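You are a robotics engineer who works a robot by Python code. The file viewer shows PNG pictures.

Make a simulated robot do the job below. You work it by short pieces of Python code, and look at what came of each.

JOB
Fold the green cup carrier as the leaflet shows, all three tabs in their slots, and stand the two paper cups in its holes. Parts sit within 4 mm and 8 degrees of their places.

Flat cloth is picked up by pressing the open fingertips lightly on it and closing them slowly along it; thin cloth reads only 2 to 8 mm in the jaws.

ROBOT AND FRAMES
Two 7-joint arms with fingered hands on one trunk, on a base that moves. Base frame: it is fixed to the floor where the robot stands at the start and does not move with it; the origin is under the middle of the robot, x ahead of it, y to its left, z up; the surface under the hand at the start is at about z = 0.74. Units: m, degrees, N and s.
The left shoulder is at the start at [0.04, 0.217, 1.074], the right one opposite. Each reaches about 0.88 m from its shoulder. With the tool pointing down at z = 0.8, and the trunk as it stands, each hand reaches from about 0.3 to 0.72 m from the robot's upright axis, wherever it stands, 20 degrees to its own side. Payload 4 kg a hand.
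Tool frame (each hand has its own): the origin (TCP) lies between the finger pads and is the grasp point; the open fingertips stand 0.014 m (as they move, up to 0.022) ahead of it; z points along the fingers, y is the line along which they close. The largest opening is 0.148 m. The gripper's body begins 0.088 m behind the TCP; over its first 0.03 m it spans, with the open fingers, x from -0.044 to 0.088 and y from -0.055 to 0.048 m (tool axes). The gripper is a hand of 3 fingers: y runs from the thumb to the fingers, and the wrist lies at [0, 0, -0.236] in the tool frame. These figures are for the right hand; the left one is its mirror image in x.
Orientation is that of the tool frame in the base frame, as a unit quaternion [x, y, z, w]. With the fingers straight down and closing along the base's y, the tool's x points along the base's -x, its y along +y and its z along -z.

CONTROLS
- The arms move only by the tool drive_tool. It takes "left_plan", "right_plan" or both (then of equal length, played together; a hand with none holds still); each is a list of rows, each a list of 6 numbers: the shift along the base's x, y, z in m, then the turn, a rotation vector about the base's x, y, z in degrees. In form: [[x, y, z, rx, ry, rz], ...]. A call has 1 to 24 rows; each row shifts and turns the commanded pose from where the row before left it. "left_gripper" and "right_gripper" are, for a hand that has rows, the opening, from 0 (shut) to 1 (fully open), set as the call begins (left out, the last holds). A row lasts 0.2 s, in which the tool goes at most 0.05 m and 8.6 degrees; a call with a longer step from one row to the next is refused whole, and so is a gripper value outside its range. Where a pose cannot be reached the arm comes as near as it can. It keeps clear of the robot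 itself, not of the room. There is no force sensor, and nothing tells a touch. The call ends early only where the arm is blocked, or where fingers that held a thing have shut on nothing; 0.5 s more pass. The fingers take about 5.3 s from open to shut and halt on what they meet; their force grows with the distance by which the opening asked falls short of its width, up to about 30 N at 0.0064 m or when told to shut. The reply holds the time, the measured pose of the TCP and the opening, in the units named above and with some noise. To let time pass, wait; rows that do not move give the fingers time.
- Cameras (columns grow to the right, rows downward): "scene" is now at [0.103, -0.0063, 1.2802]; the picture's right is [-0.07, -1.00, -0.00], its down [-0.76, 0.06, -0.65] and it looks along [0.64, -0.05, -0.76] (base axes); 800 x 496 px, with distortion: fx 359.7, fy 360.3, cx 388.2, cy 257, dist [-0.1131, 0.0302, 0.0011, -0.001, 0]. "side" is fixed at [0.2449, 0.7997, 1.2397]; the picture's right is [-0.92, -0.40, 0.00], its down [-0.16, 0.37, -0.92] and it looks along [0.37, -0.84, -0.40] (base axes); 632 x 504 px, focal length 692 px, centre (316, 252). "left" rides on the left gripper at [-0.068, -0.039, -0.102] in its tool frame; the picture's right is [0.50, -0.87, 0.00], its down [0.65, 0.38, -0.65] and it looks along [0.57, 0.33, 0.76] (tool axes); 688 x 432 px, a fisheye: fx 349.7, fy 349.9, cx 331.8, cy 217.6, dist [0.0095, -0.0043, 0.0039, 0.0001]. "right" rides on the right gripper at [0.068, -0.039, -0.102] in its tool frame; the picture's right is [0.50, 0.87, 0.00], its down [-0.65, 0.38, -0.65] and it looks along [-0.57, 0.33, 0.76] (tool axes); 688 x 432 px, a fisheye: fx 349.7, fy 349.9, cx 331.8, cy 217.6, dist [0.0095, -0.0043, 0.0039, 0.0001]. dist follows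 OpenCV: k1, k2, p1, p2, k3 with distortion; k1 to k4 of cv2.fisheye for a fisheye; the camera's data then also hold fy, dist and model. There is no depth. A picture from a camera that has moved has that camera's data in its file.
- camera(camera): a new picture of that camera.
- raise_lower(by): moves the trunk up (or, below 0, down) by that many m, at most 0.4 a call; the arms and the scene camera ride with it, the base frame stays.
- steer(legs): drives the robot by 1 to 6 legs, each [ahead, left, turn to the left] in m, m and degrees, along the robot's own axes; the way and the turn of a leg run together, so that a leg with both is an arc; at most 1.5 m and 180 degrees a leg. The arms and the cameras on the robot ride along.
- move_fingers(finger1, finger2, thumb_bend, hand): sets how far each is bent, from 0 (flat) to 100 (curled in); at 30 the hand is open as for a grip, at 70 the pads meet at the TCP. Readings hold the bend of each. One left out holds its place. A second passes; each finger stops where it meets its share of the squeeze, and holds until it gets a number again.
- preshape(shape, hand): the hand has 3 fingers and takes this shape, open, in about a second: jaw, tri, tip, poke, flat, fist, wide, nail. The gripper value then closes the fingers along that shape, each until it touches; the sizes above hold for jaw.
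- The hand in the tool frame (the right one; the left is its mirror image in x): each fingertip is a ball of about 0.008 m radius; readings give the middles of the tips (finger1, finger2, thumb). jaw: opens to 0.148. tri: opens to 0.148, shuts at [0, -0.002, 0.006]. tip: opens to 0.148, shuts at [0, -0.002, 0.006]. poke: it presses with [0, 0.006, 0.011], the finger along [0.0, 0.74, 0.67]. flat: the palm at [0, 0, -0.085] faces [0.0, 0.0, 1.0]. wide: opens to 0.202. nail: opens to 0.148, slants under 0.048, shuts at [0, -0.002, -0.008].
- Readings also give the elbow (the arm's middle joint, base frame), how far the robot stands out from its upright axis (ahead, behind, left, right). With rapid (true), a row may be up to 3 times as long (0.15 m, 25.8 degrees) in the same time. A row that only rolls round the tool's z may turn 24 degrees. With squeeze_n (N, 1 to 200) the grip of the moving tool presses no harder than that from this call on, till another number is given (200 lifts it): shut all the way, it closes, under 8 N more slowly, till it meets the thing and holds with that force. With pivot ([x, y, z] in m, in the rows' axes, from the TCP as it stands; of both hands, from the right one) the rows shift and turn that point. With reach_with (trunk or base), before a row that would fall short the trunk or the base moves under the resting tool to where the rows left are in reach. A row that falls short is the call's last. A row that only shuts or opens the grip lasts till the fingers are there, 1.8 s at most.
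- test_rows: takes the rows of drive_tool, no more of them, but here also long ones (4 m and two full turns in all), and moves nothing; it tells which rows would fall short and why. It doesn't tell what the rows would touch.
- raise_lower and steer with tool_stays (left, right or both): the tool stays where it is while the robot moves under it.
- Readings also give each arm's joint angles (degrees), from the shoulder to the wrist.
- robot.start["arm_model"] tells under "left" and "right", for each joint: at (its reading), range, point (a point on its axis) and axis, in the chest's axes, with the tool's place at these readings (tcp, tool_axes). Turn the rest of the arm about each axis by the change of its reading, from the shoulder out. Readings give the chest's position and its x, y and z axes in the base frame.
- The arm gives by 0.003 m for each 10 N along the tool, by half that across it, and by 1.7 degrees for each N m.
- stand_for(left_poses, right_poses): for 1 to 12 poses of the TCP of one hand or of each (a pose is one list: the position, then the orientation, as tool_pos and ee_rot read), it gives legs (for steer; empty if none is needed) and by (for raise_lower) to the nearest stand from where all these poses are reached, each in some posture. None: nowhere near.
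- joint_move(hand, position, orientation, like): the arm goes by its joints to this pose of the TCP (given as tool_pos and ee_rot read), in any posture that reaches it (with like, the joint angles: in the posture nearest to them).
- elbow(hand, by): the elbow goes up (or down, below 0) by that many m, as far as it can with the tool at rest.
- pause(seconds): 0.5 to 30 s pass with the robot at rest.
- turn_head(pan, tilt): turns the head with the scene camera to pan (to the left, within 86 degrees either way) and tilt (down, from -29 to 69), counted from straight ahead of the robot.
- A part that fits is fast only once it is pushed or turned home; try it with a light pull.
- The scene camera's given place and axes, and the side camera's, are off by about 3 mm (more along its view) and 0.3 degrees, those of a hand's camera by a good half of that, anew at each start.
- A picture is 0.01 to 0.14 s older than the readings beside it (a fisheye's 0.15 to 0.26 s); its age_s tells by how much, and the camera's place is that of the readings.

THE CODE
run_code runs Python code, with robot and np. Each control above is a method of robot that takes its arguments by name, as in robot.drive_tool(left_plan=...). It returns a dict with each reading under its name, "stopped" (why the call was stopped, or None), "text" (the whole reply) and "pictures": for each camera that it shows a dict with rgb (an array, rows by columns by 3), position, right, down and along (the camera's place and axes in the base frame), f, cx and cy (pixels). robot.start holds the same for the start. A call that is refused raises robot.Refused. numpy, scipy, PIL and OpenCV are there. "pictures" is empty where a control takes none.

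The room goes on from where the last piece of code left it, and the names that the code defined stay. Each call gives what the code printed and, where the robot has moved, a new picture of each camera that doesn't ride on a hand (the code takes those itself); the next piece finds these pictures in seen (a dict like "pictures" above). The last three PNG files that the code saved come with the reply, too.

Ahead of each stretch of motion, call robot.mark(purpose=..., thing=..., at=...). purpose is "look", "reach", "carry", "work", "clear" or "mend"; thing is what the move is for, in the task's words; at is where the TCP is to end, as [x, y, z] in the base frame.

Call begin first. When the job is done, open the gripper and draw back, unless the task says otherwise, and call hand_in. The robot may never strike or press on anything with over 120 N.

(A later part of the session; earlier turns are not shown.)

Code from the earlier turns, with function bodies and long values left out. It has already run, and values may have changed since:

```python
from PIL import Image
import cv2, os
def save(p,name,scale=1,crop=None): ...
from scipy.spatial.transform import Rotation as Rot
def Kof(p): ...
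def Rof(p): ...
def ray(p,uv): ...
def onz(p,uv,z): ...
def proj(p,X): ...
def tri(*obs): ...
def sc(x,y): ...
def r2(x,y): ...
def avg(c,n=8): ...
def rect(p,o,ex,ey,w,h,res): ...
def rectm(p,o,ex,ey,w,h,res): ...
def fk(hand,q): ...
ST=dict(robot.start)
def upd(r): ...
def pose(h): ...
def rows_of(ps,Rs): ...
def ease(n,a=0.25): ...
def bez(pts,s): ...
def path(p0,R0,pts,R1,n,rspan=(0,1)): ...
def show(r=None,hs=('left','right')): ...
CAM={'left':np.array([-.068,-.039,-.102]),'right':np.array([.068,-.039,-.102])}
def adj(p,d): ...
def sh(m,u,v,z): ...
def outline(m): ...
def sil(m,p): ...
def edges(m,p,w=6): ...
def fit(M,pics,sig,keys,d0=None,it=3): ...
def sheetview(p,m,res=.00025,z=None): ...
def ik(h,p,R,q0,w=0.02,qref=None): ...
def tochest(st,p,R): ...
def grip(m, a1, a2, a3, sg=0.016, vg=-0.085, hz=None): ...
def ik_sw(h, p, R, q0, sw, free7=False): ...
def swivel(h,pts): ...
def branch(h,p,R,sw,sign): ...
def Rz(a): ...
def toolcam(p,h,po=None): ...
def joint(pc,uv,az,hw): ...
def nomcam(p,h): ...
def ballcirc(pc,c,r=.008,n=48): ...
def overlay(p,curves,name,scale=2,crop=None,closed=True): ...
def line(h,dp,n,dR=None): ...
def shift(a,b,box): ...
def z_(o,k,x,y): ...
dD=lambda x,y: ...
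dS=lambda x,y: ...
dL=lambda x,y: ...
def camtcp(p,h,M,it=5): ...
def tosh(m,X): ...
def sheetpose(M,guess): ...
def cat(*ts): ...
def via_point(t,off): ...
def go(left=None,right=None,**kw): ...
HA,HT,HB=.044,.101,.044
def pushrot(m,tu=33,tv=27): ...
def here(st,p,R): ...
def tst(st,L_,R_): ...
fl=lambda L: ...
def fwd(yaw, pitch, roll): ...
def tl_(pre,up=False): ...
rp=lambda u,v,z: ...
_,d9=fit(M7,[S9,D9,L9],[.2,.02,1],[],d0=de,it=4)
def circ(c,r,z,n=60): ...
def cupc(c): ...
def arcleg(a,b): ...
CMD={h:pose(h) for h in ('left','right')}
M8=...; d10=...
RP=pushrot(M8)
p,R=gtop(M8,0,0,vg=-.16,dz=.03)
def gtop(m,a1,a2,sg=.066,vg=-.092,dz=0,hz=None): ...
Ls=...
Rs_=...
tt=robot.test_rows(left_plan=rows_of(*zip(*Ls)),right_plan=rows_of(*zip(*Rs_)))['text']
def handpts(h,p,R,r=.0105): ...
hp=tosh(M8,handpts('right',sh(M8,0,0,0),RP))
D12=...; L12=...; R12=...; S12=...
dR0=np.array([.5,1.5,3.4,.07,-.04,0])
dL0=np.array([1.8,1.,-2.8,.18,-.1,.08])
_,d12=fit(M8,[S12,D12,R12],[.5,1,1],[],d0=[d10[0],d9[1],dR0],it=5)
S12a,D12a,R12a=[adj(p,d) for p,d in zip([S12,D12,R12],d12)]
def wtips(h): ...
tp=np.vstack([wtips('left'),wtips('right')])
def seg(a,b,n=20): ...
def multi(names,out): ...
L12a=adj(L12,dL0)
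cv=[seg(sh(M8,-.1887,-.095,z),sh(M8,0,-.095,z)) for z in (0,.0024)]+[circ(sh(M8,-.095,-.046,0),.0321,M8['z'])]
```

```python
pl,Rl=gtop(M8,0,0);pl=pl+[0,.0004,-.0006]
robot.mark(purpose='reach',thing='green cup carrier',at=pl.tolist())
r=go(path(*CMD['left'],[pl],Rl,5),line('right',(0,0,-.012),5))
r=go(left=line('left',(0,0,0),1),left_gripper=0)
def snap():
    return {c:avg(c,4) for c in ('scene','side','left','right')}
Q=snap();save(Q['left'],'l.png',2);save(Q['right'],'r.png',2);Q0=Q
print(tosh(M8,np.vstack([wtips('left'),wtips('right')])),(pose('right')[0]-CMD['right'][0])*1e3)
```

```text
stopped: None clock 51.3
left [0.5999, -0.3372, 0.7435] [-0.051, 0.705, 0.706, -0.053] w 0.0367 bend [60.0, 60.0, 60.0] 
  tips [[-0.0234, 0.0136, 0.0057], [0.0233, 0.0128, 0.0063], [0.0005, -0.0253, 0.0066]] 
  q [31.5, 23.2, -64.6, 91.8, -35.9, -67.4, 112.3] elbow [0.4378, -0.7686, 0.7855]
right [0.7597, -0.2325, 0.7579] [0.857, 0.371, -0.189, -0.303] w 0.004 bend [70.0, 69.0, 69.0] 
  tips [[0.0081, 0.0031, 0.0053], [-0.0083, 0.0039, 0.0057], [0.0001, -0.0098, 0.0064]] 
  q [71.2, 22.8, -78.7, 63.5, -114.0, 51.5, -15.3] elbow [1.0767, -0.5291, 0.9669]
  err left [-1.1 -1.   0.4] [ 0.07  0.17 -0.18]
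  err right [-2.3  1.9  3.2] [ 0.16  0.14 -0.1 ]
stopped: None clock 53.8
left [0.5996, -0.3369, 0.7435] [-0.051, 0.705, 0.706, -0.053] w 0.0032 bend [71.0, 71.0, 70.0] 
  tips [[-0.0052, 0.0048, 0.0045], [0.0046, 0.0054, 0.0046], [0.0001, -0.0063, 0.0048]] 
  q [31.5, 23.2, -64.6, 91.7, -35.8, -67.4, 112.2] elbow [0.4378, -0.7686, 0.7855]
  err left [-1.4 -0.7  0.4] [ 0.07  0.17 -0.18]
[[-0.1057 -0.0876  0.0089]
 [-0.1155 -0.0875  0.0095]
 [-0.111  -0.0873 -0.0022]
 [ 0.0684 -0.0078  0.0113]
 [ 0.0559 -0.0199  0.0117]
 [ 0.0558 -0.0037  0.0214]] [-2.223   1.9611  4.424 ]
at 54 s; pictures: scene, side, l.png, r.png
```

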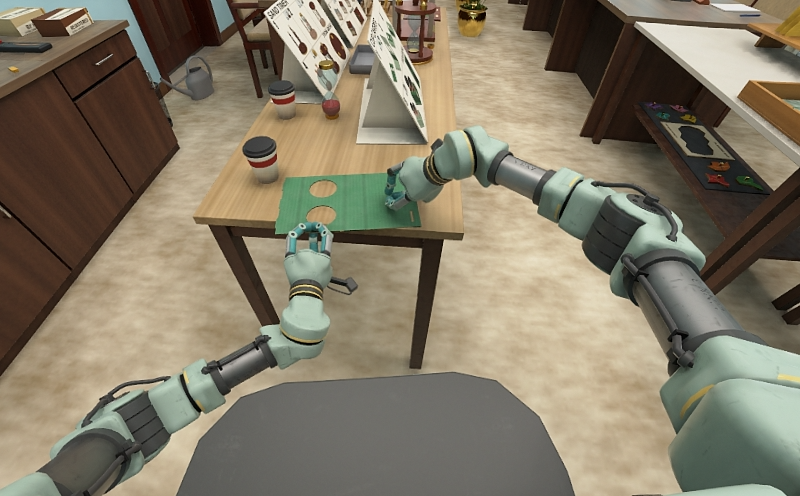

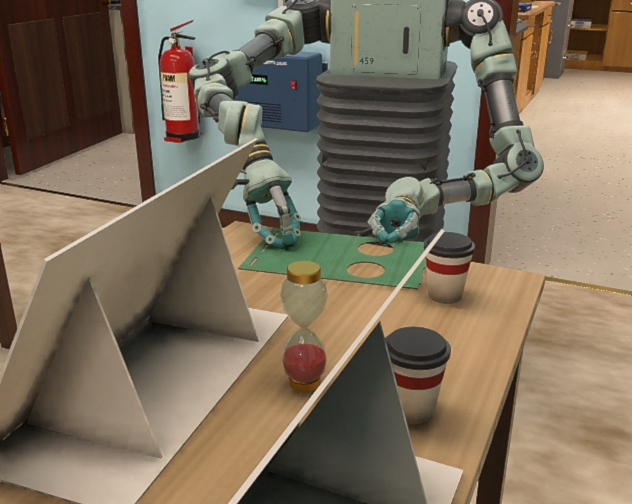

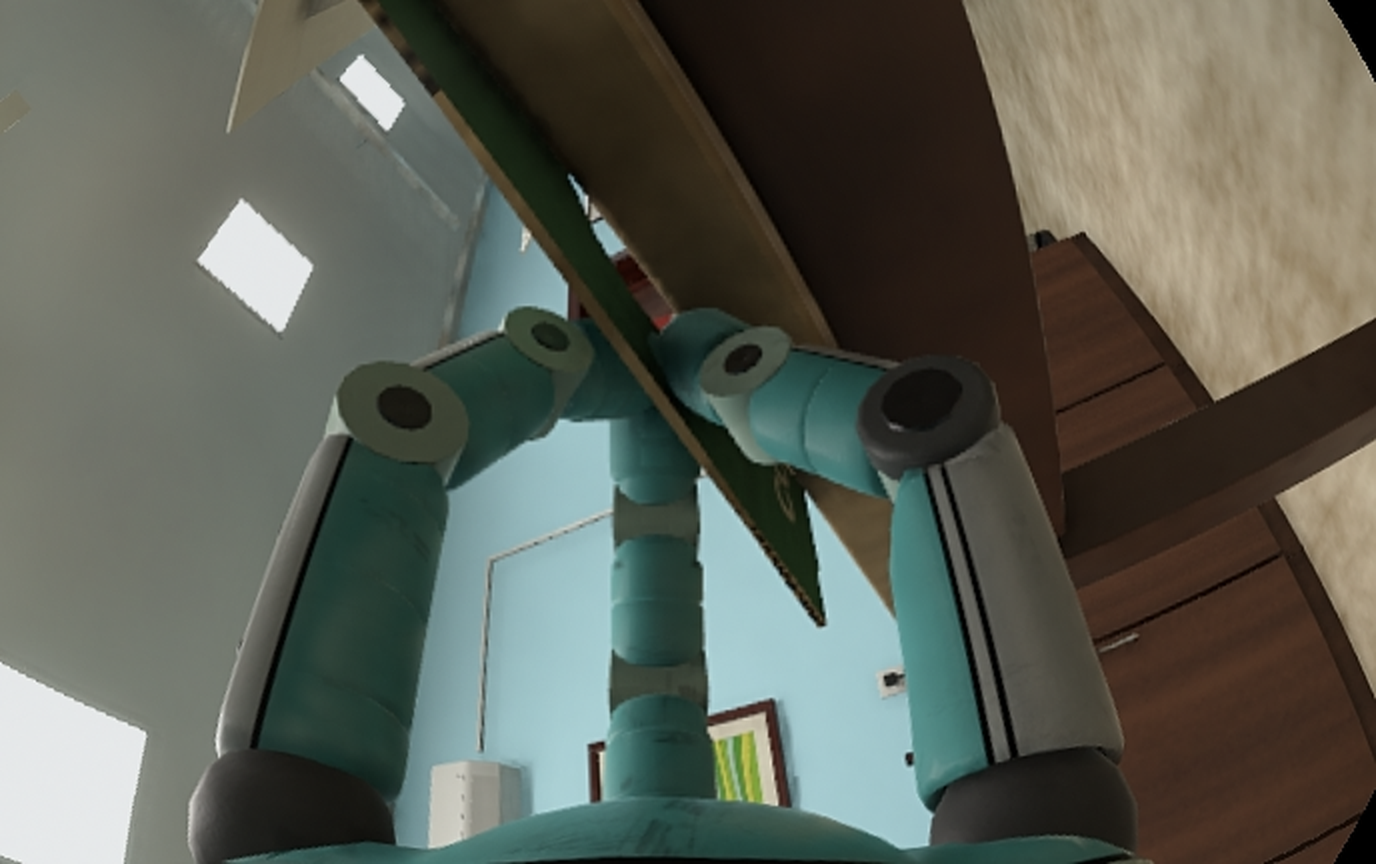

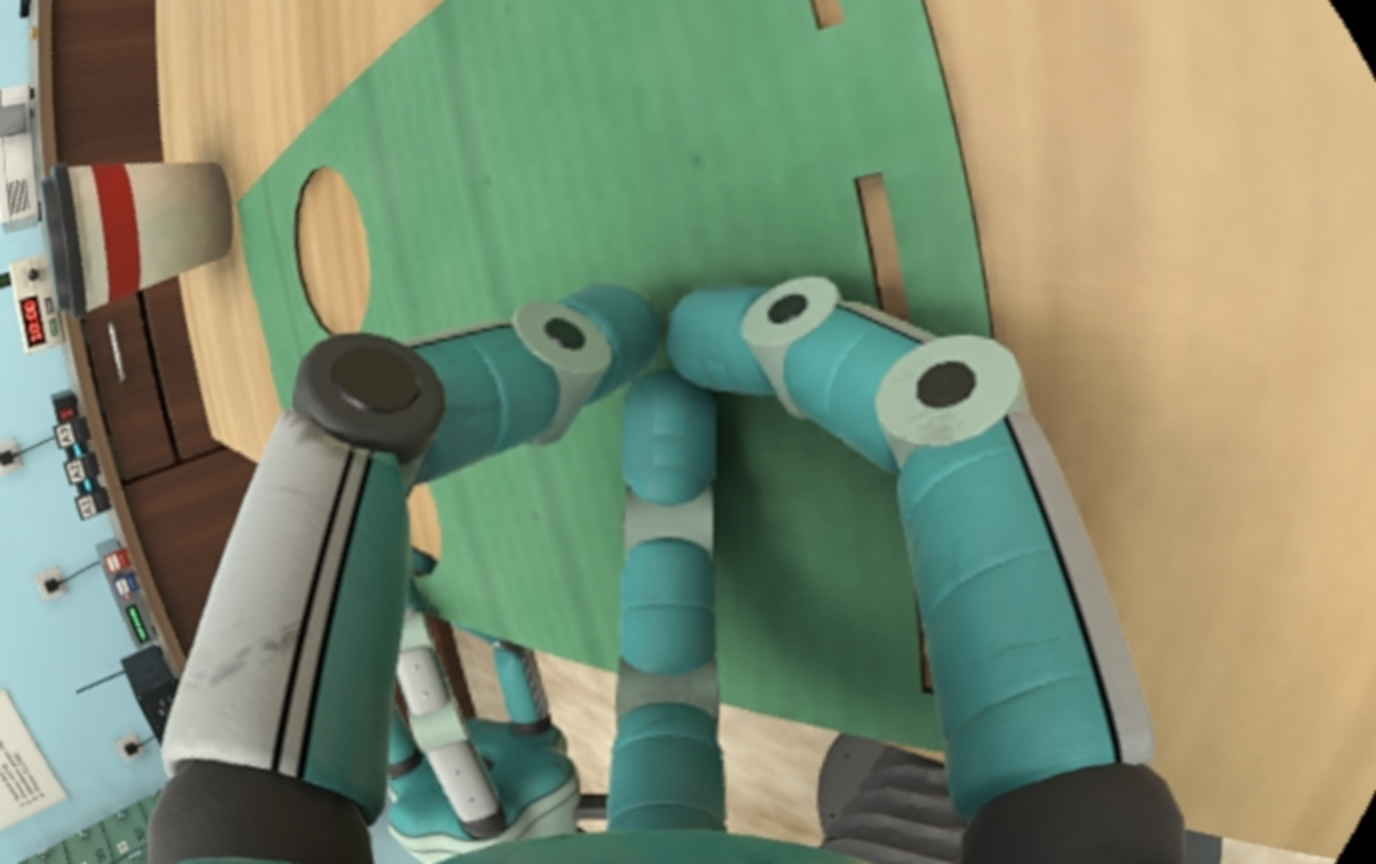

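```python
G0=(CMD['left'][0].copy(),CMD['left'][1]);bl=np.array([-.0009,-.0008,.0005])
VAX=Rz(M8['yaw']).apply([0,1,0]);UAX=Rz(M8['yaw']).apply([1,0,0])
def Rv(a): return Rot.from_rotvec(VAX*np.radians(a))
def gfold(a1,a2,hz=.0012,du=0,dz=0):
    h1=sh(M8,.0005,0,hz)-bl;h2=h1-HA*UAX
    p=h2+Rv(a2).apply(G0[0]-h2);p=h1+Rv(a1).apply(p-h1)
    return p+du*UAX+[0,0,dz],Rv(a1+a2)*G0[1]
def foldpath(a,b,n):
    x=[gfold(*(np.array(a)+(np.array(b)-a)*s)) for s in ease(n,.2)]
    return np.array([y[0] for y in x]),[y[1] for y in x]
robot.mark(purpose='work',thing='green cup carrier',at=gfold(90,0)[0].tolist())
r=go(left=foldpath((0,0),(40,0),9))
Q=snap();save(Q['left'],'l.png',2);save(Q['right'],'r.png',2);Q1=Q
```

```text
stopped: None clock 56.9
left [0.6279, -0.3324, 0.8139] [0.19, 0.68, 0.645, -0.293] w 0.0034 bend [71.0, 71.0, 70.0] 
  tips [[-0.0057, 0.004, 0.0041], [0.0046, 0.0054, 0.0046], [0.0001, -0.0063, 0.0048]] 
  q [42.3, 23.6, -73.0, 101.2, -18.5, -83.1, 71.1] elbow [0.4289, -0.724, 0.8238]
  err left [-0.6 -0.4  0.2] [0.18 0.07 0.21]
at 57 s; pictures: scene, side, l.png, r.png
```

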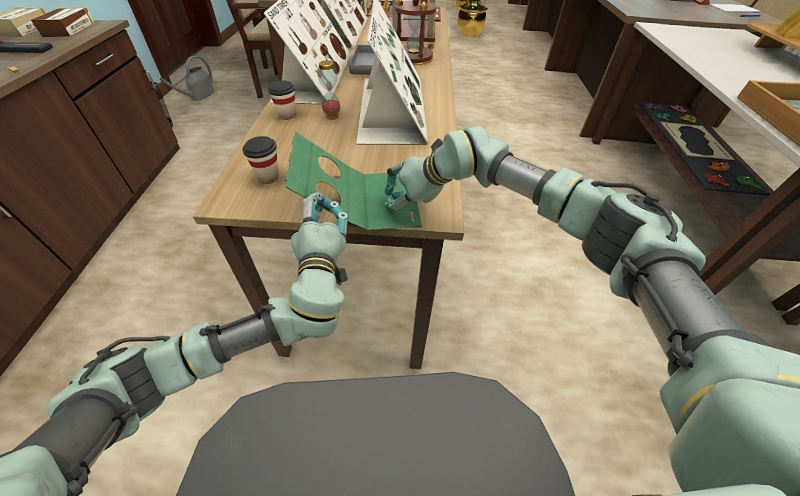

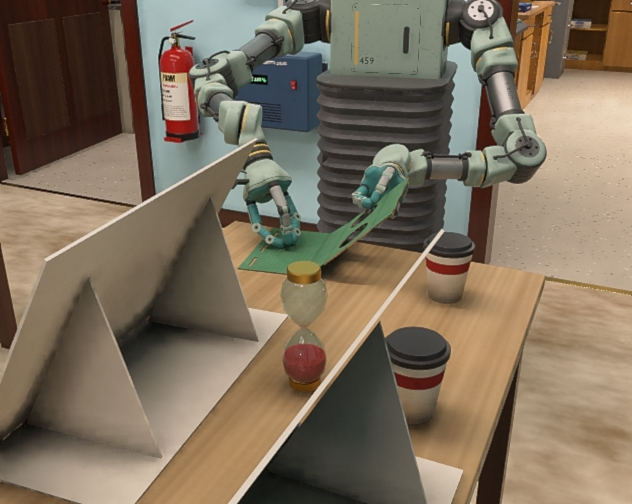

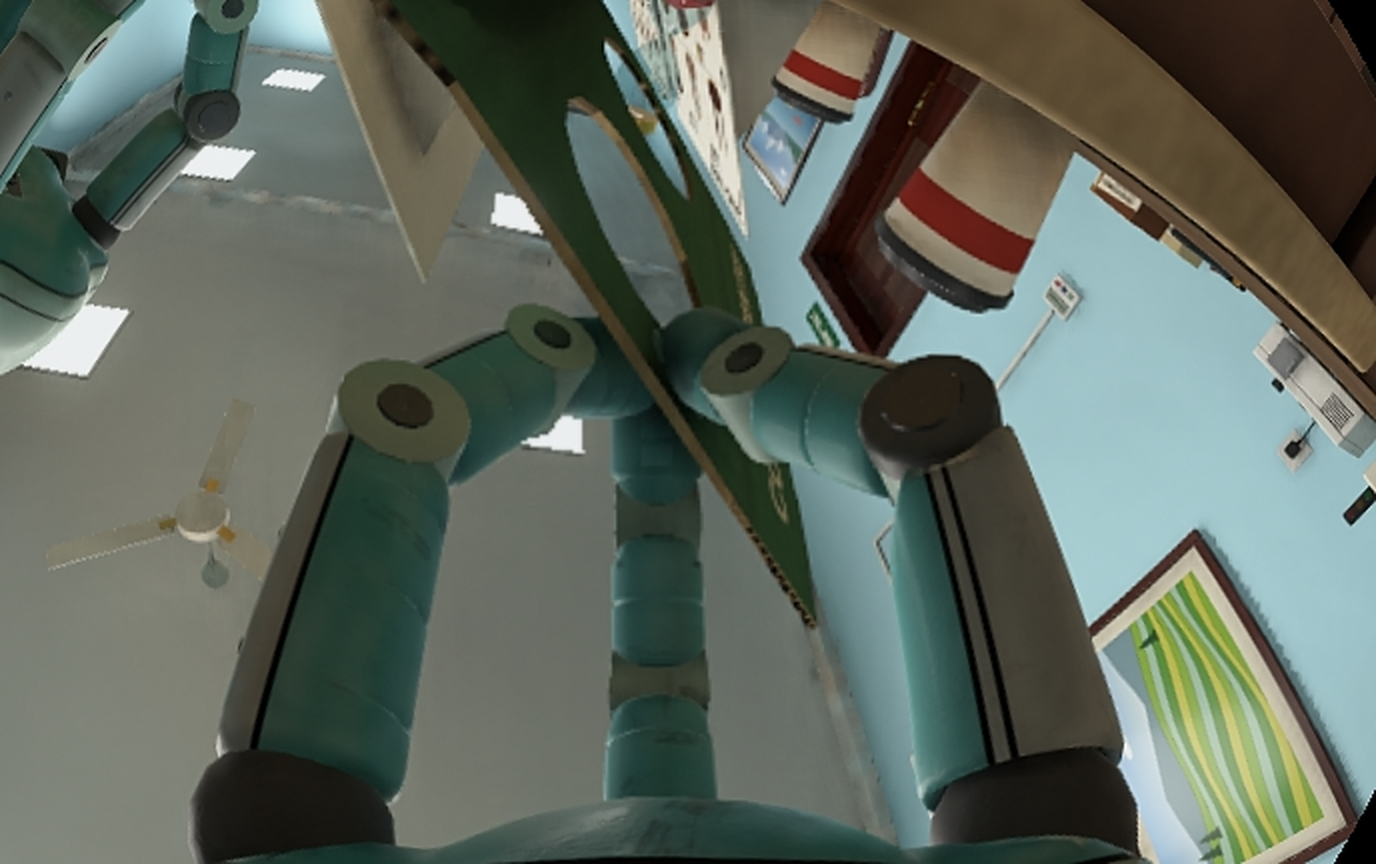

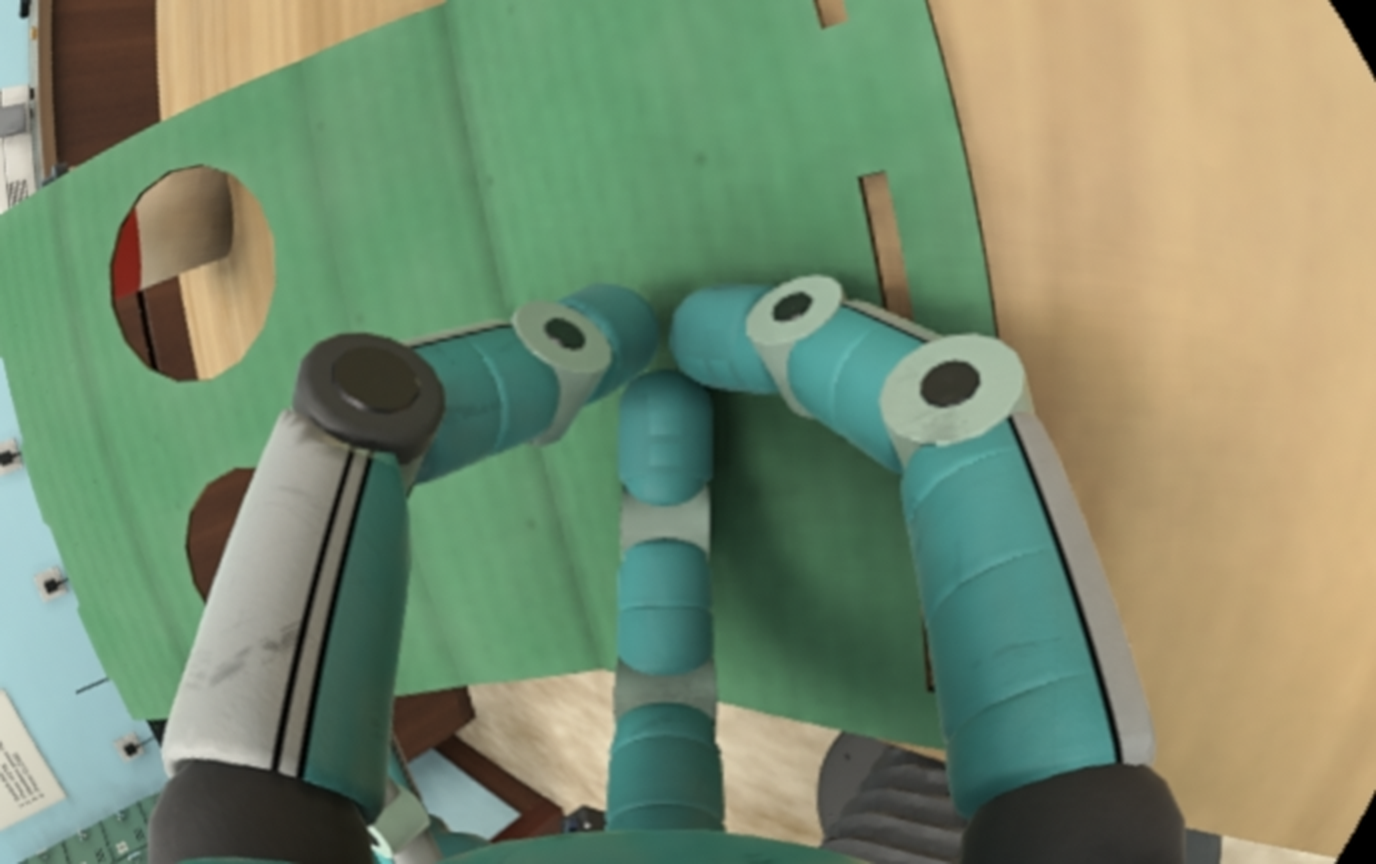

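```python
def onv(p,uv,m,v):
    o,d=ray(p,uv);o=tosh(m,o);d=Rz(-m['yaw']).apply(d);X=o+d*(v-o[1])/d[1];return X[[0,2]]
_,dq=fit(M8,[Q0['right']],[1],[],d0=[d12[2]],it=4)
RQ=adj(Q0['right'],dq[0]);RQ1=dict(RQ,rgb=Q1['right']['rgb'])
pts=np.array([onv(RQ1,r2(*uv),M8,.095) for uv in [(443,3),(370,31),(298,62),(200,105),(100,156),(50,183),(2,213)]]);print(pts)
print(np.degrees(np.arctan2(np.diff(pts[::2,1]),-np.diff(pts[::2,0]))))
def profile(p,m,v,name,u0=-.2,z1=.2,w=.35,h=.22,res=.0003):
    im=rectm(p,sh(m,u0,v,z1),Rz(m['yaw']).apply([1,0,0]),(0,0,-1),int(w/res),int(h/res),res)
    for u in np.arange(np.ceil(u0/.02)*.02,u0+w,.02):
        for z in np.arange(np.floor(z1/.02)*.02,z1-h,-.02):
            cv2.drawMarker(im,(int(round((u-u0)/res)),int(round((z1-z)/res))),(255,0,0) if abs(u)+abs(z)>1e-6 else (255,255,0),cv2.MARKER_CROSS,7,1)
    Image.fromarray(im).save(name)
profile(RQ1,M8,.095,'pr.png')
```

```text
[85] rms 0.9529242874213398
{}
[[-1.7055 -1.7619  5.0848  0.2007  0.1639  0.1492]]
[[ 0.0009  0.002 ]
 [-0.0174  0.0145]
 [-0.0369  0.0282]
 [-0.0632  0.0511]
 [-0.0948  0.0795]
 [-0.1117  0.0965]
 [-0.1324  0.1151]]
[34.7503 41.5428 43.4354]
at 57 s; pictures: pr.png
```

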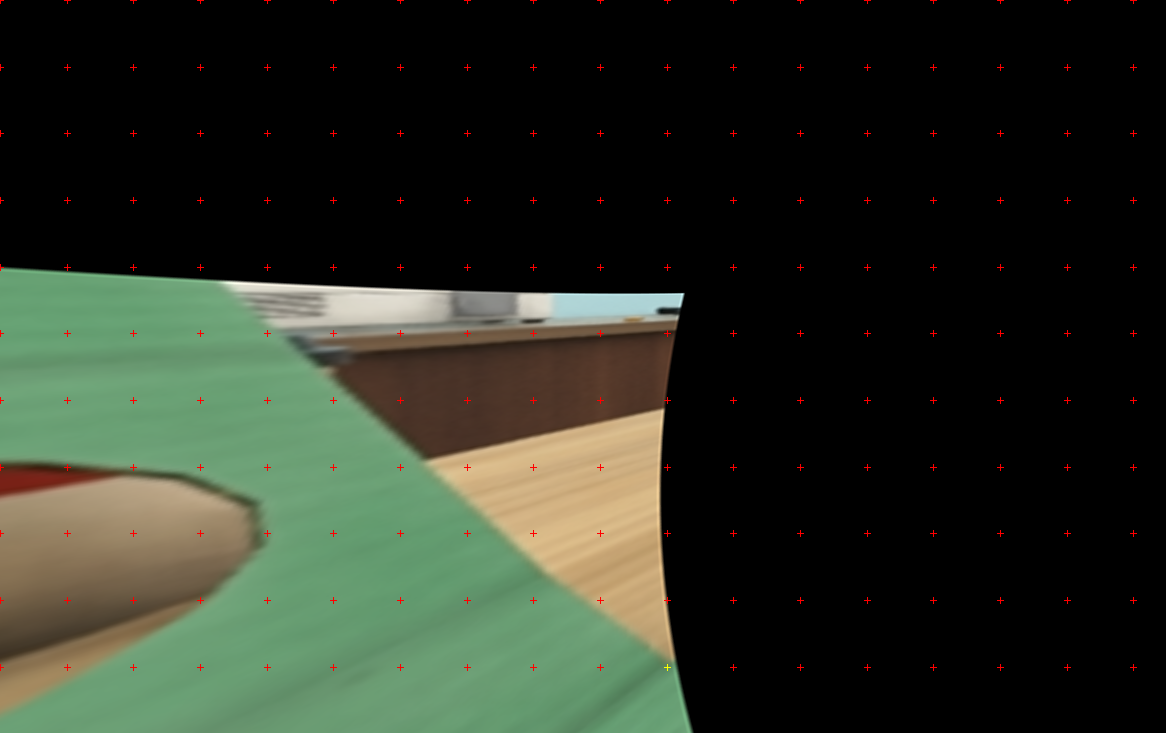

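```python
robot.mark(purpose='work',thing='green cup carrier',at=gfold(102,0)[0].tolist())
r=go(left=foldpath((40,0),(102,0),12))
Q=snap();save(Q['left'],'l.png',2);save(Q['right'],'r.png',2);Q2=Q
profile(dict(RQ,rgb=Q['right']['rgb']),M8,.095,'a.png',-.08,.2,.2)
profile(dict(D12a,rgb=Q['side']['rgb']),M8,.095,'b.png',-.08,.2,.22)
multi(['a.png','b.png'],'pr.png')
```

```text
stopped: None clock 59.7
left [0.7371, -0.3164, 0.849] [-0.514, -0.486, -0.4, 0.583] w 0.0043 bend [71.0, 71.0, 69.0] 
  tips [[-0.0057, 0.004, 0.0041], [0.0061, 0.004, 0.0042], [0.0003, -0.0075, 0.005]] 
  q [57.1, 9.4, -88.7, 94.2, -0.8, -102.9, 21.9] elbow [0.5094, -0.6402, 0.8737]
  err left [ 0.8 -0.7  0.9] [-0.05  0.14  0.34]
at 60 s; pictures: scene, side, l.png, r.png, pr.png
```

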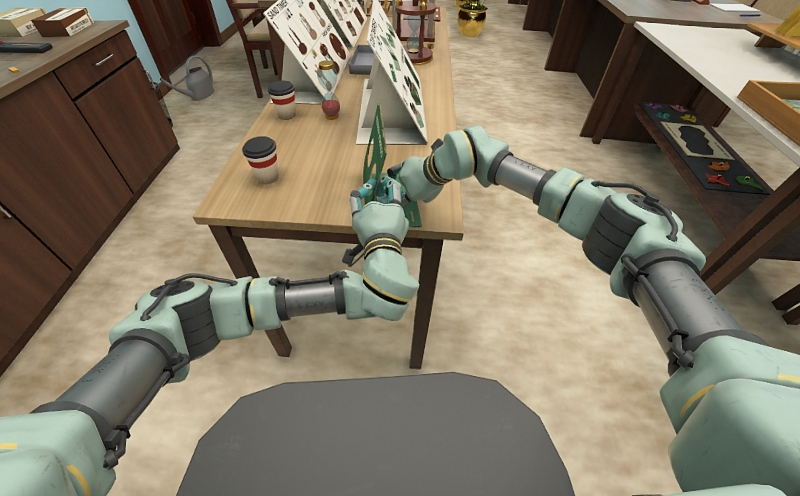

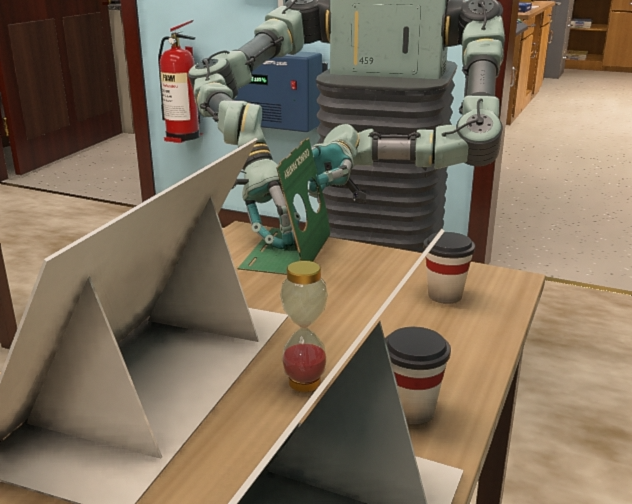

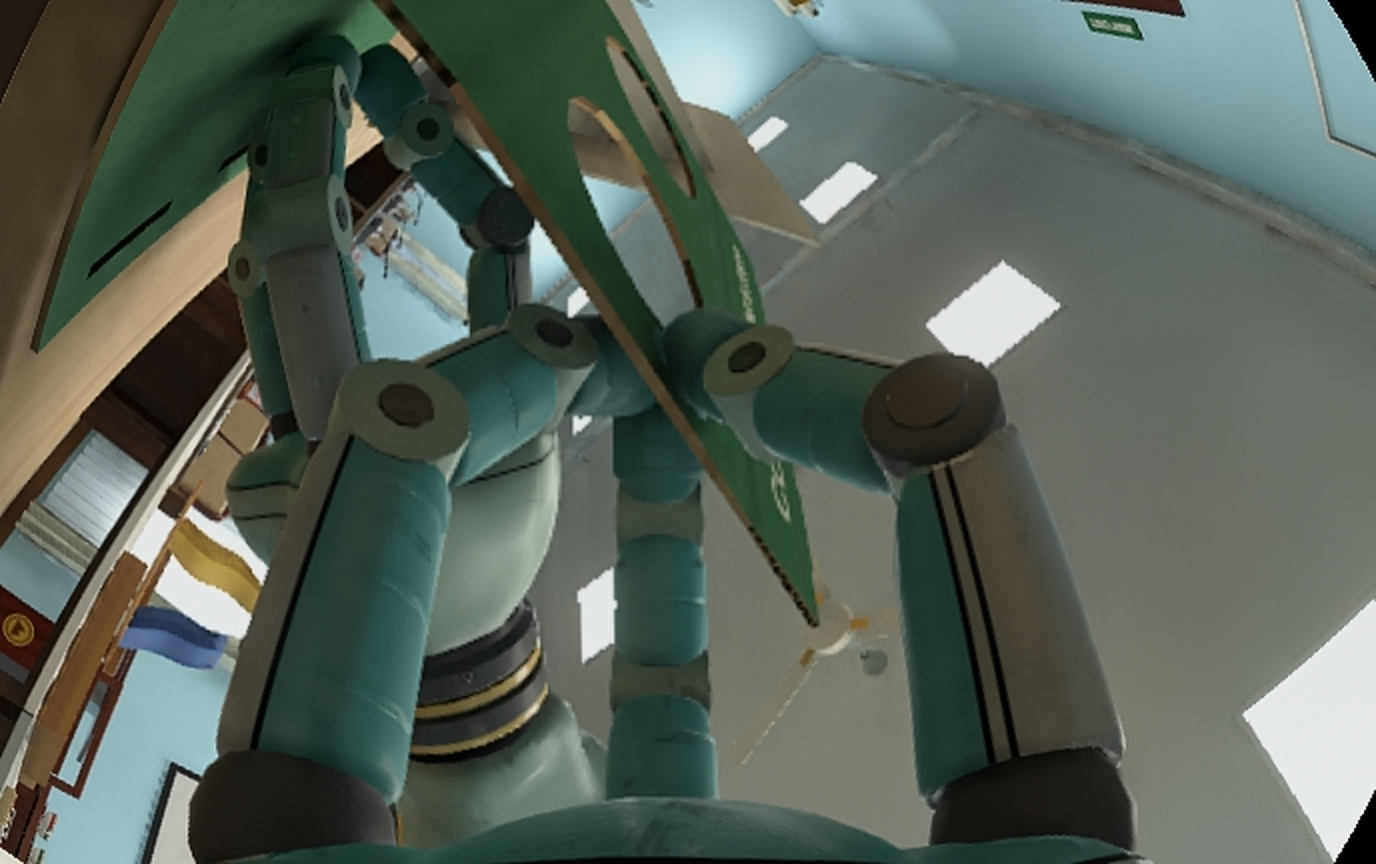

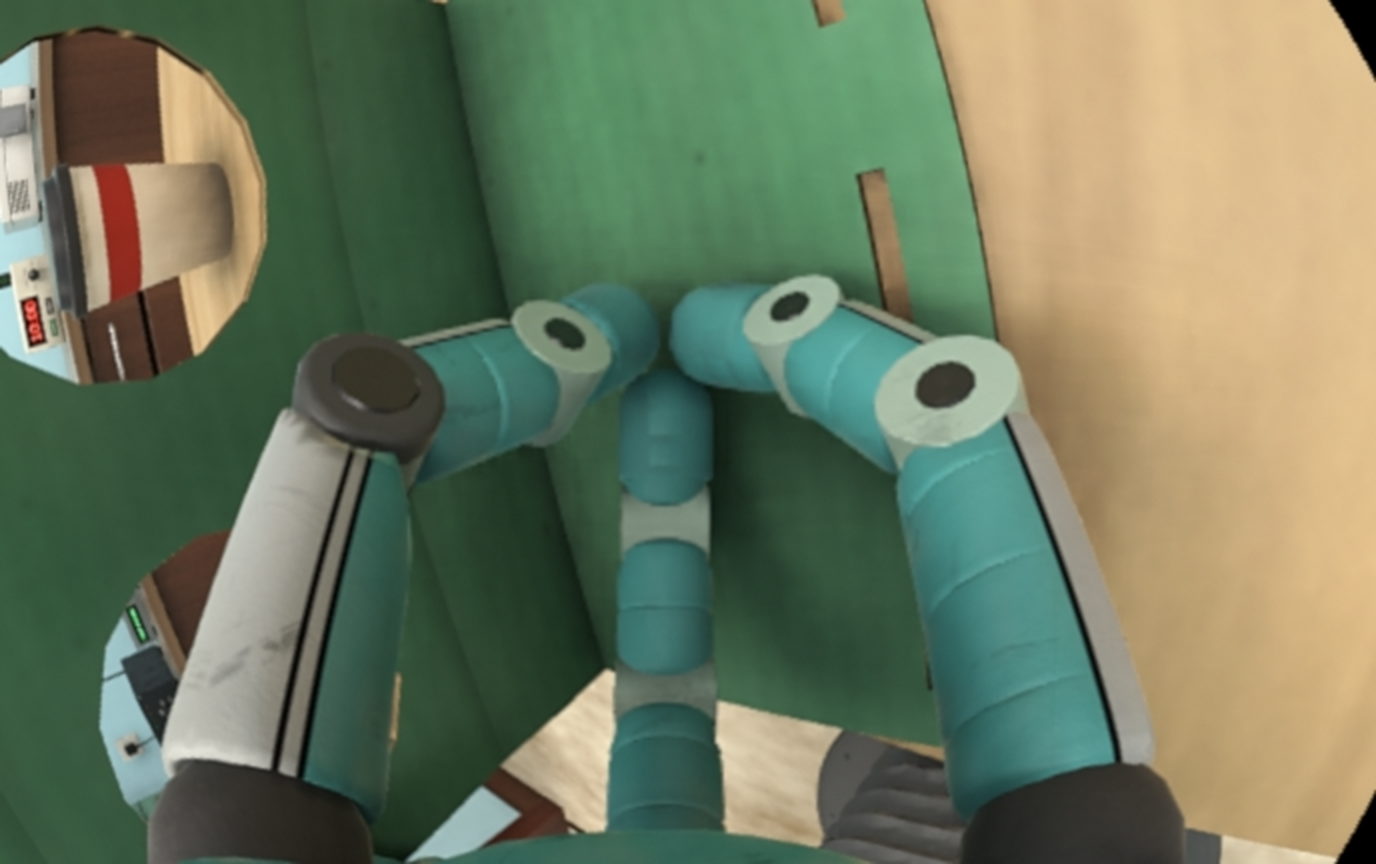

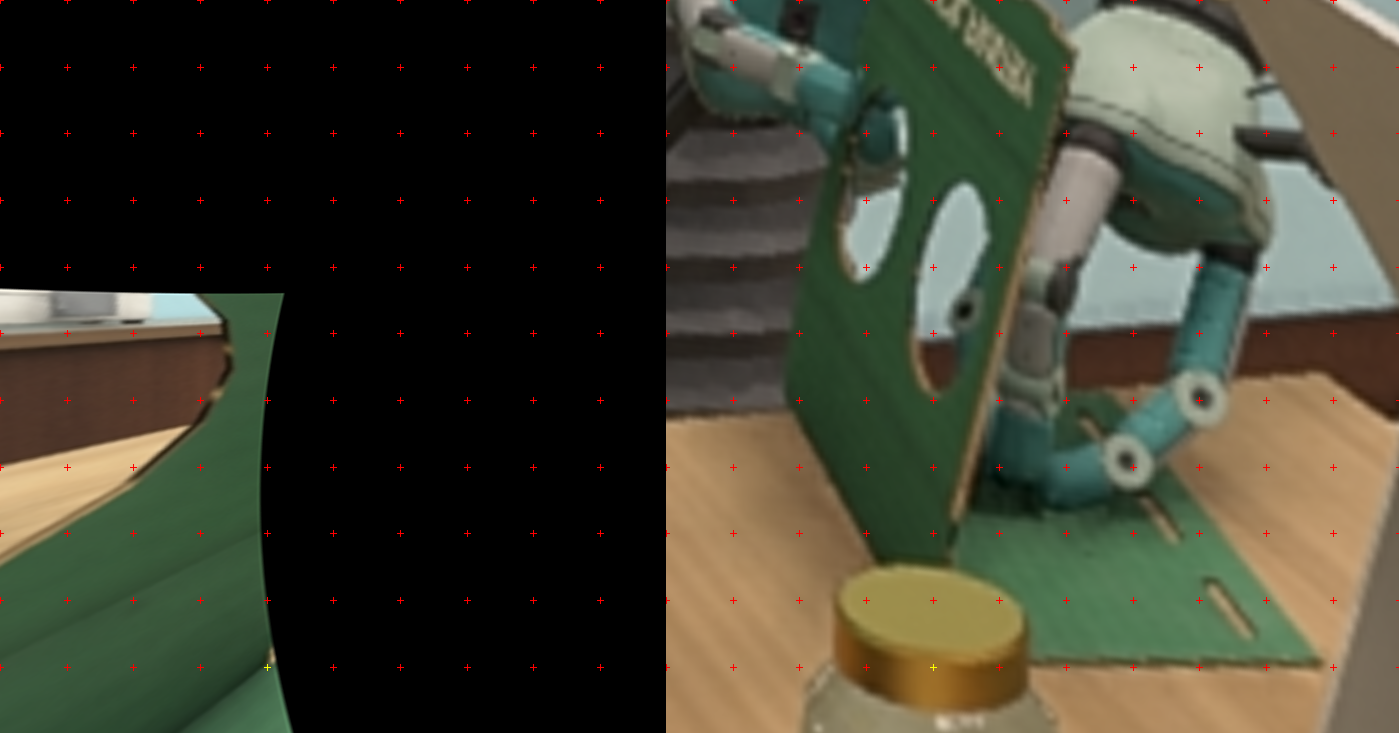

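```python
HZ=.002
h1=sh(M8,.0005,0,HZ);h2=h1-HA*UAX
p=h1+Rv(-98).apply(CMD['left'][0]-h1);p=h2+Rv(-6).apply(p-h2);G1=(p,Rv(-104)*CMD['left'][1]);print(tosh(M8,p))
def gfold(a1,a2,du=0,dz=0):
    p=h2+Rv(a2).apply(G1[0]-h2);p=h1+Rv(a1).apply(p-h1)
    return p+du*UAX+[0,0,dz],Rv(a1+a2)*G1[1]
def clear(a1,a2,pr):
    X=tosh(M8,np.vstack([handpts('right',pr,RP),pr+RP.apply(CAM['right'])]))[:,[0,2]]
    A=np.radians([a1,a1+a2]);o=np.array([-np.cos(A[0]),np.sin(A[0])])*HA+[0,HZ];e=np.array([-np.cos(A[1]),np.sin(A[1])])
    s=((X-o)@e).clip(0,.149);d=np.linalg.norm(X-o-s[:,None]*e,axis=1).min()
    Lh=handpts('left',*gfold(a1,a2),r=.007);Rh=handpts('right',pr,RP)
    return round(d-.012,3),round(np.linalg.norm(Lh[:,None]-Rh,axis=2).min()-.024,3)
tot=np.r_[104,106,110,114,118,121,123,125,128,132,137,143,150,157,164,171,177,182,186,188.3,189]
a1s=np.interp(tot,[104,125],[98,96])
pr0=CMD['right'][0];prE=sh(M8,.20,-.01,.065)
tr_=path(pr0,RP,[pr0+[0,0,.02],sh(M8,.08,-.015,.03),sh(M8,.19,-.012,.025),prE],RP,12)
prs=np.vstack([[pr0]*4,tr_[0],[prE]*4])
for a,b,q in zip(a1s,tot,prs): print(b,tosh(M8,q),clear(a,b-a,q))
```

```text
[-0.1097 -0.0916  0.0069]
104.0 [ 0.065  -0.015   0.0152] (np.float64(0.039), np.float64(0.036))
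106.0 [ 0.065  -0.015   0.0152] (np.float64(0.037), np.float64(0.034))
110.0 [ 0.065  -0.015   0.0152] (np.float64(0.034), np.float64(0.031))
114.0 [ 0.065  -0.015   0.0152] (np.float64(0.031), np.float64(0.028))
118.0 [ 0.065  -0.015   0.0152] (np.float64(0.028), np.float64(0.026))
121.0 [ 0.0651 -0.015   0.0181] (np.float64(0.024), np.float64(0.023))
123.0 [ 0.0693 -0.0149  0.0252] (np.float64(0.022), np.float64(0.02))
125.0 [ 0.0829 -0.0147  0.029 ] (np.float64(0.028), np.float64(0.026))
128.0 [ 0.0999 -0.0142  0.0306] (np.float64(0.037), np.float64(0.036))
132.0 [ 0.117  -0.0137  0.0319] (np.float64(0.04), np.float64(0.044))
137.0 [ 0.134  -0.0132  0.0336] (np.float64(0.039), np.float64(0.052))
143.0 [ 0.1508 -0.0126  0.0362] (np.float64(0.035), np.float64(0.058))
150.0 [ 0.1674 -0.012   0.0403] (np.float64(0.028), np.float64(0.064))
157.0 [ 0.1833 -0.0113  0.0466] (np.float64(0.029), np.float64(0.074))
164.0 [ 0.1946 -0.0106  0.0551] (np.float64(0.029), np.float64(0.085))
171.0 [ 0.1991 -0.0101  0.0623] (np.float64(0.028), np.float64(0.094))
177.0 [ 0.2   -0.01   0.065] (np.float64(0.027), np.float64(0.1))
182.0 [ 0.2   -0.01   0.065] (np.float64(0.031), np.float64(0.104))
186.0 [ 0.2   -0.01   0.065] (np.float64(0.036), np.float64(0.107))
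188.3 [ 0.2   -0.01   0.065] (np.float64(0.041), np.float64(0.109))
189.0 [ 0.2   -0.01   0.065] (np.float64(0.042), np.float64(0.11))
at 60 s; pictures: none, as the robot has not moved
```

```python
x=[gfold(a,b-a) for a,b in zip(a1s,tot)];tl=(np.array([y[0] for y in x]),[y[1] for y in x]);trr=(prs,[RP]*len(prs))
robot.mark(purpose='work',thing='green cup carrier',at=tl[0][-1].tolist())
r=go(tl,trr)
def look(tag=None):
    global Q
    Q=snap();save(Q['left'],'l.png',2);save(Q['right'],'r.png',2)
    profile(adj(Q['left'],dL0),M8,-.095,'a.png',-.03,.1,.2,.12,.00028)
    profile(dict(D12a,rgb=Q['side']['rgb']),M8,.095,'b.png',-.03,.1,.2,.12,.00028)
    multi(['a.png','b.png'],'pr.png');return Q
Q3=look()
```

```text
stopped: None clock 64.1
left [0.7791, -0.3091, 0.7695] [0.707, 0.009, -0.095, -0.701] w 0.0041 bend [71.0, 71.0, 69.0] 
  tips [[-0.0057, 0.0031, 0.0048], [0.0065, 0.0029, 0.0042], [0.0001, -0.0093, 0.0047]] 
  q [66.4, -3.1, -117.2, 76.0, 15.3, -109.3, -32.6] elbow [0.5816, -0.6108, 0.9155]
right [0.8926, -0.2076, 0.8038] [0.858, 0.37, -0.189, -0.302] w 0.0044 bend [68.0, 69.0, 69.0] 
  tips [[0.0091, 0.0059, 0.0052], [-0.0085, 0.0047, 0.0048], [0.0001, -0.0098, 0.0064]] 
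  q [74.3, 35.8, -75.1, 63.4, -102.0, 59.1, -34.5] elbow [1.1564, -0.5471, 0.9947]
  err left [ 0.9  0.3 -0.5] [ 0.03 -0.01 -0.16]
  err right [-2.2  1.6 -0.6] [ 0.    0.12 -0.22]
at 64 s; pictures: scene, side, l.png, r.png, pr.png
```

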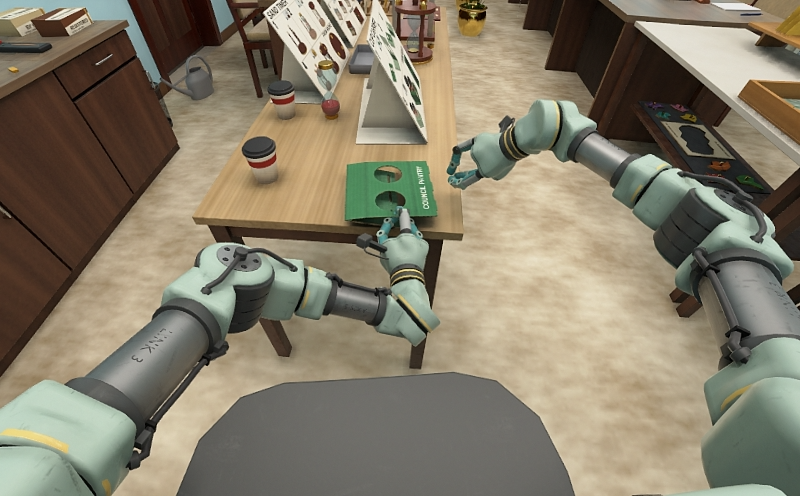

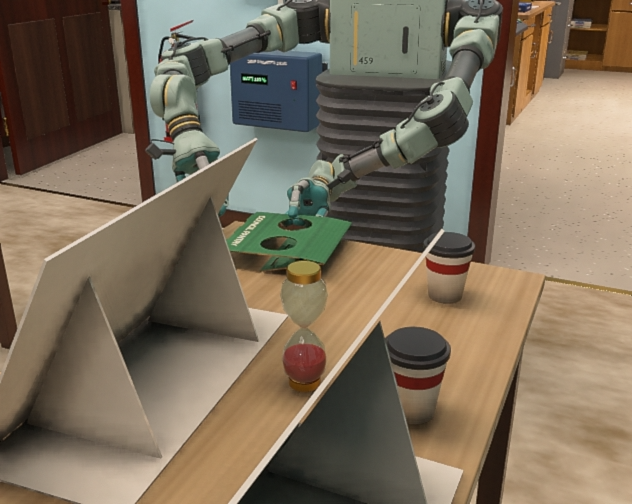

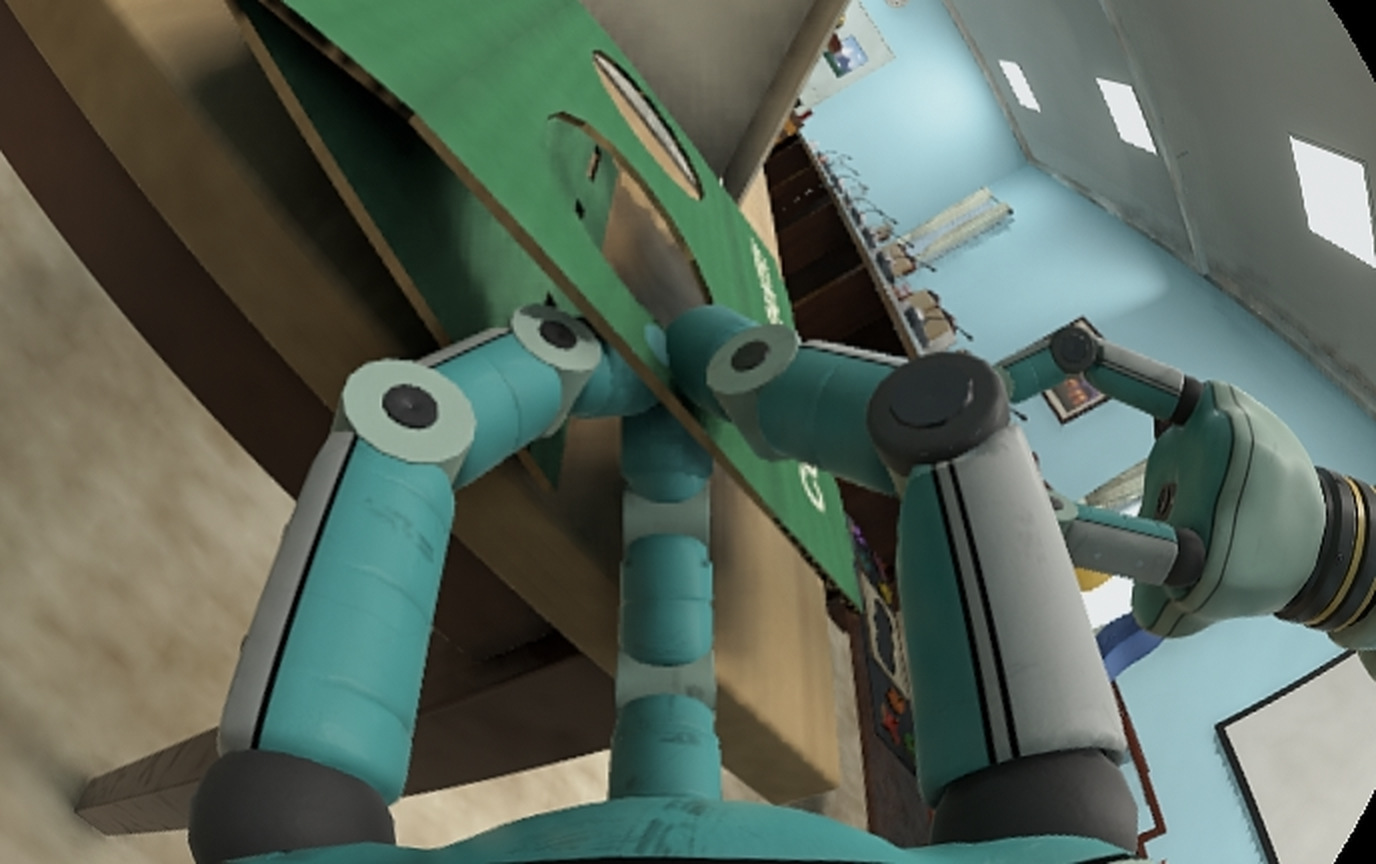

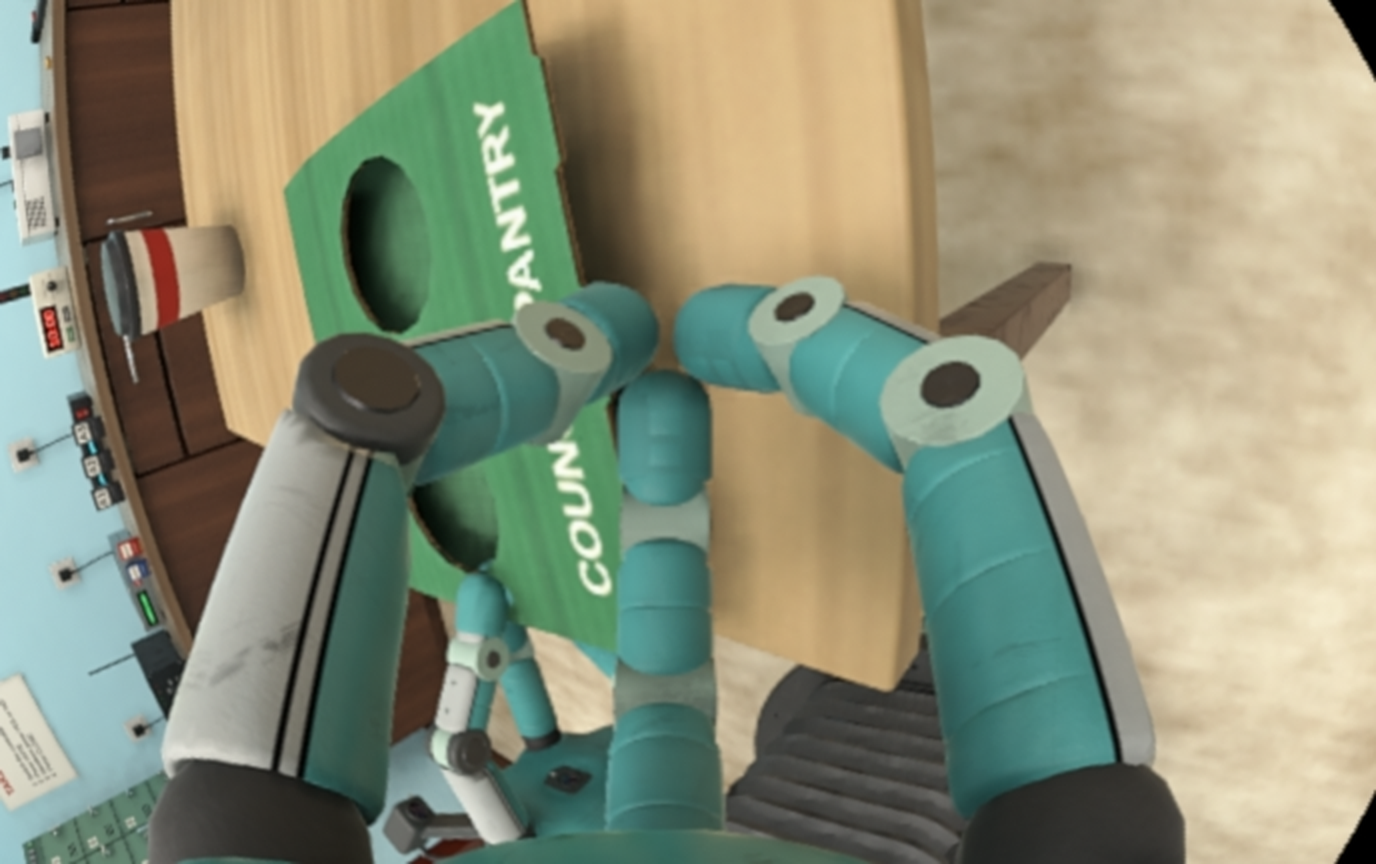

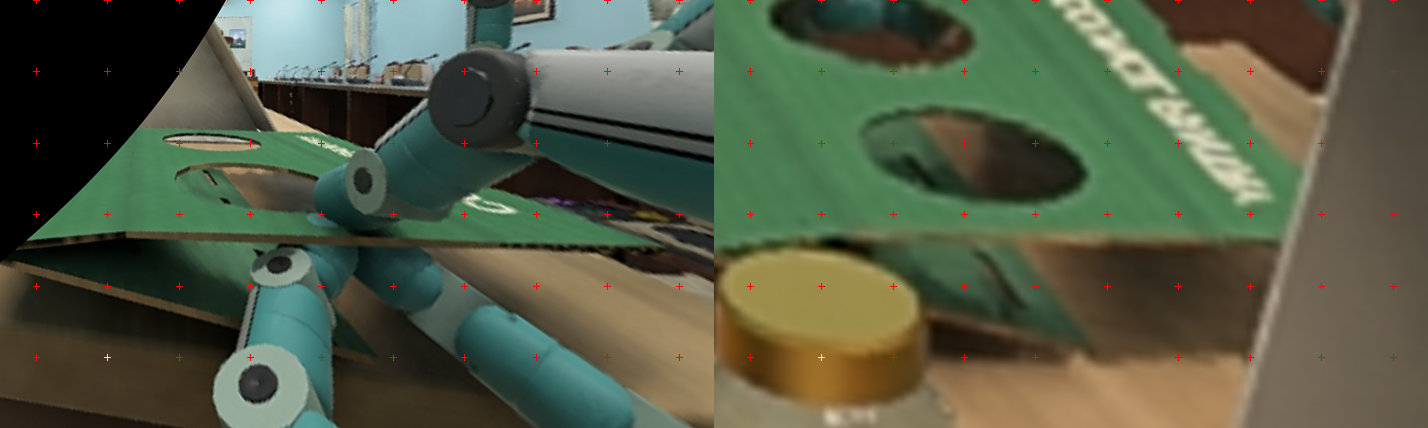

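```python
M9=dict(M8);M9['x'],M9['y']=sh(M8,-.03,.018,0)[:2]
RH0=G0[1]
def handat(m,g,ang):
    # g: the pinch point (u,z) in the sheet frame m; ang: roll of the hand
    return sh(m,g[0],-.0915,g[1]),Rv(ang)*RH0
def dirv(a): return np.array([-np.cos(np.radians(a)),np.sin(np.radians(a))])
g0=tosh(M9,CMD['left'][0]);print(g0)
r0=np.hypot(g0[0],g0[2]);th0=180-np.degrees(np.arctan2(g0[2],g0[0]));print(r0,th0)
ps=[];Rs=[]
for s in ease(14,.2):
    th=th0+(108-th0)*s;rr=r0+(.115-r0)*min(1,s*3)+.006*np.sin(np.pi*s);g=dirv(th)*rr
    k=np.clip((s-.25)/.65,0,1);k=k*k*(3-2*k)
    ps.append(sh(M9,g[0],g0[1]+(-.0915-g0[1])*k,g[1]));Rs.append(Rv(187+(108-187)*s)*RH0)
robot.mark(purpose='mend',thing='green cup carrier',at=ps[-1].tolist())
r=go(left=(np.array(ps),Rs))
def look(m,box=(-.05,.2,.21,.22),res=.0003):
    global Q
    Q=snap();save(Q['left'],'l.png',2);save(Q['right'],'r.png',2)
    profile(handcam(Q['left'],'left'),m,-.095,'a.png',*box,res)
    profile(dict(D12a,rgb=Q['side']['rgb']),m,.095,'b.png',*box,res)
    multi(['a.png','b.png'],'pr.png');Q['pose']={h:pose(h) for h in CMD};return Q
DC={'left':np.array([.3,.8,-1.,.1,-.05,.05]),'right':np.array([-.3,.3,3.2,.07,0,.03])}
def handcam(p,h,po=None):
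    t,R=pose(h) if po is None else po;q=adj(nomcam(p,h),DC[h]);q['position']=t+R.apply(q['position'])
    for k in ['right','down','along']: q[k]=R.apply(q[k])
    return q
Q4=look(M9)
```

```text
[ 0.0997 -0.1096  0.0305]
0.1042868030022294 162.9804123409903
stopped: None clock 68.0
left [0.7116, -0.3014, 0.8489] [-0.54, -0.458, -0.372, 0.6] w 0.004 bend [71.0, 71.0, 69.0] 
  tips [[-0.0055, 0.0041, 0.0042], [0.0065, 0.0029, 0.0042], [0.0002, -0.0078, 0.0048]] 
  q [60.0, 12.6, -91.2, 94.0, 0.1, -99.9, 18.3] elbow [0.4896, -0.6389, 0.894]
  err left [-0.4 -0.3  0.1] [-0.15 -0.13 -0.1 ]
at 68 s; pictures: scene, side, l.png, r.png, pr.png
```

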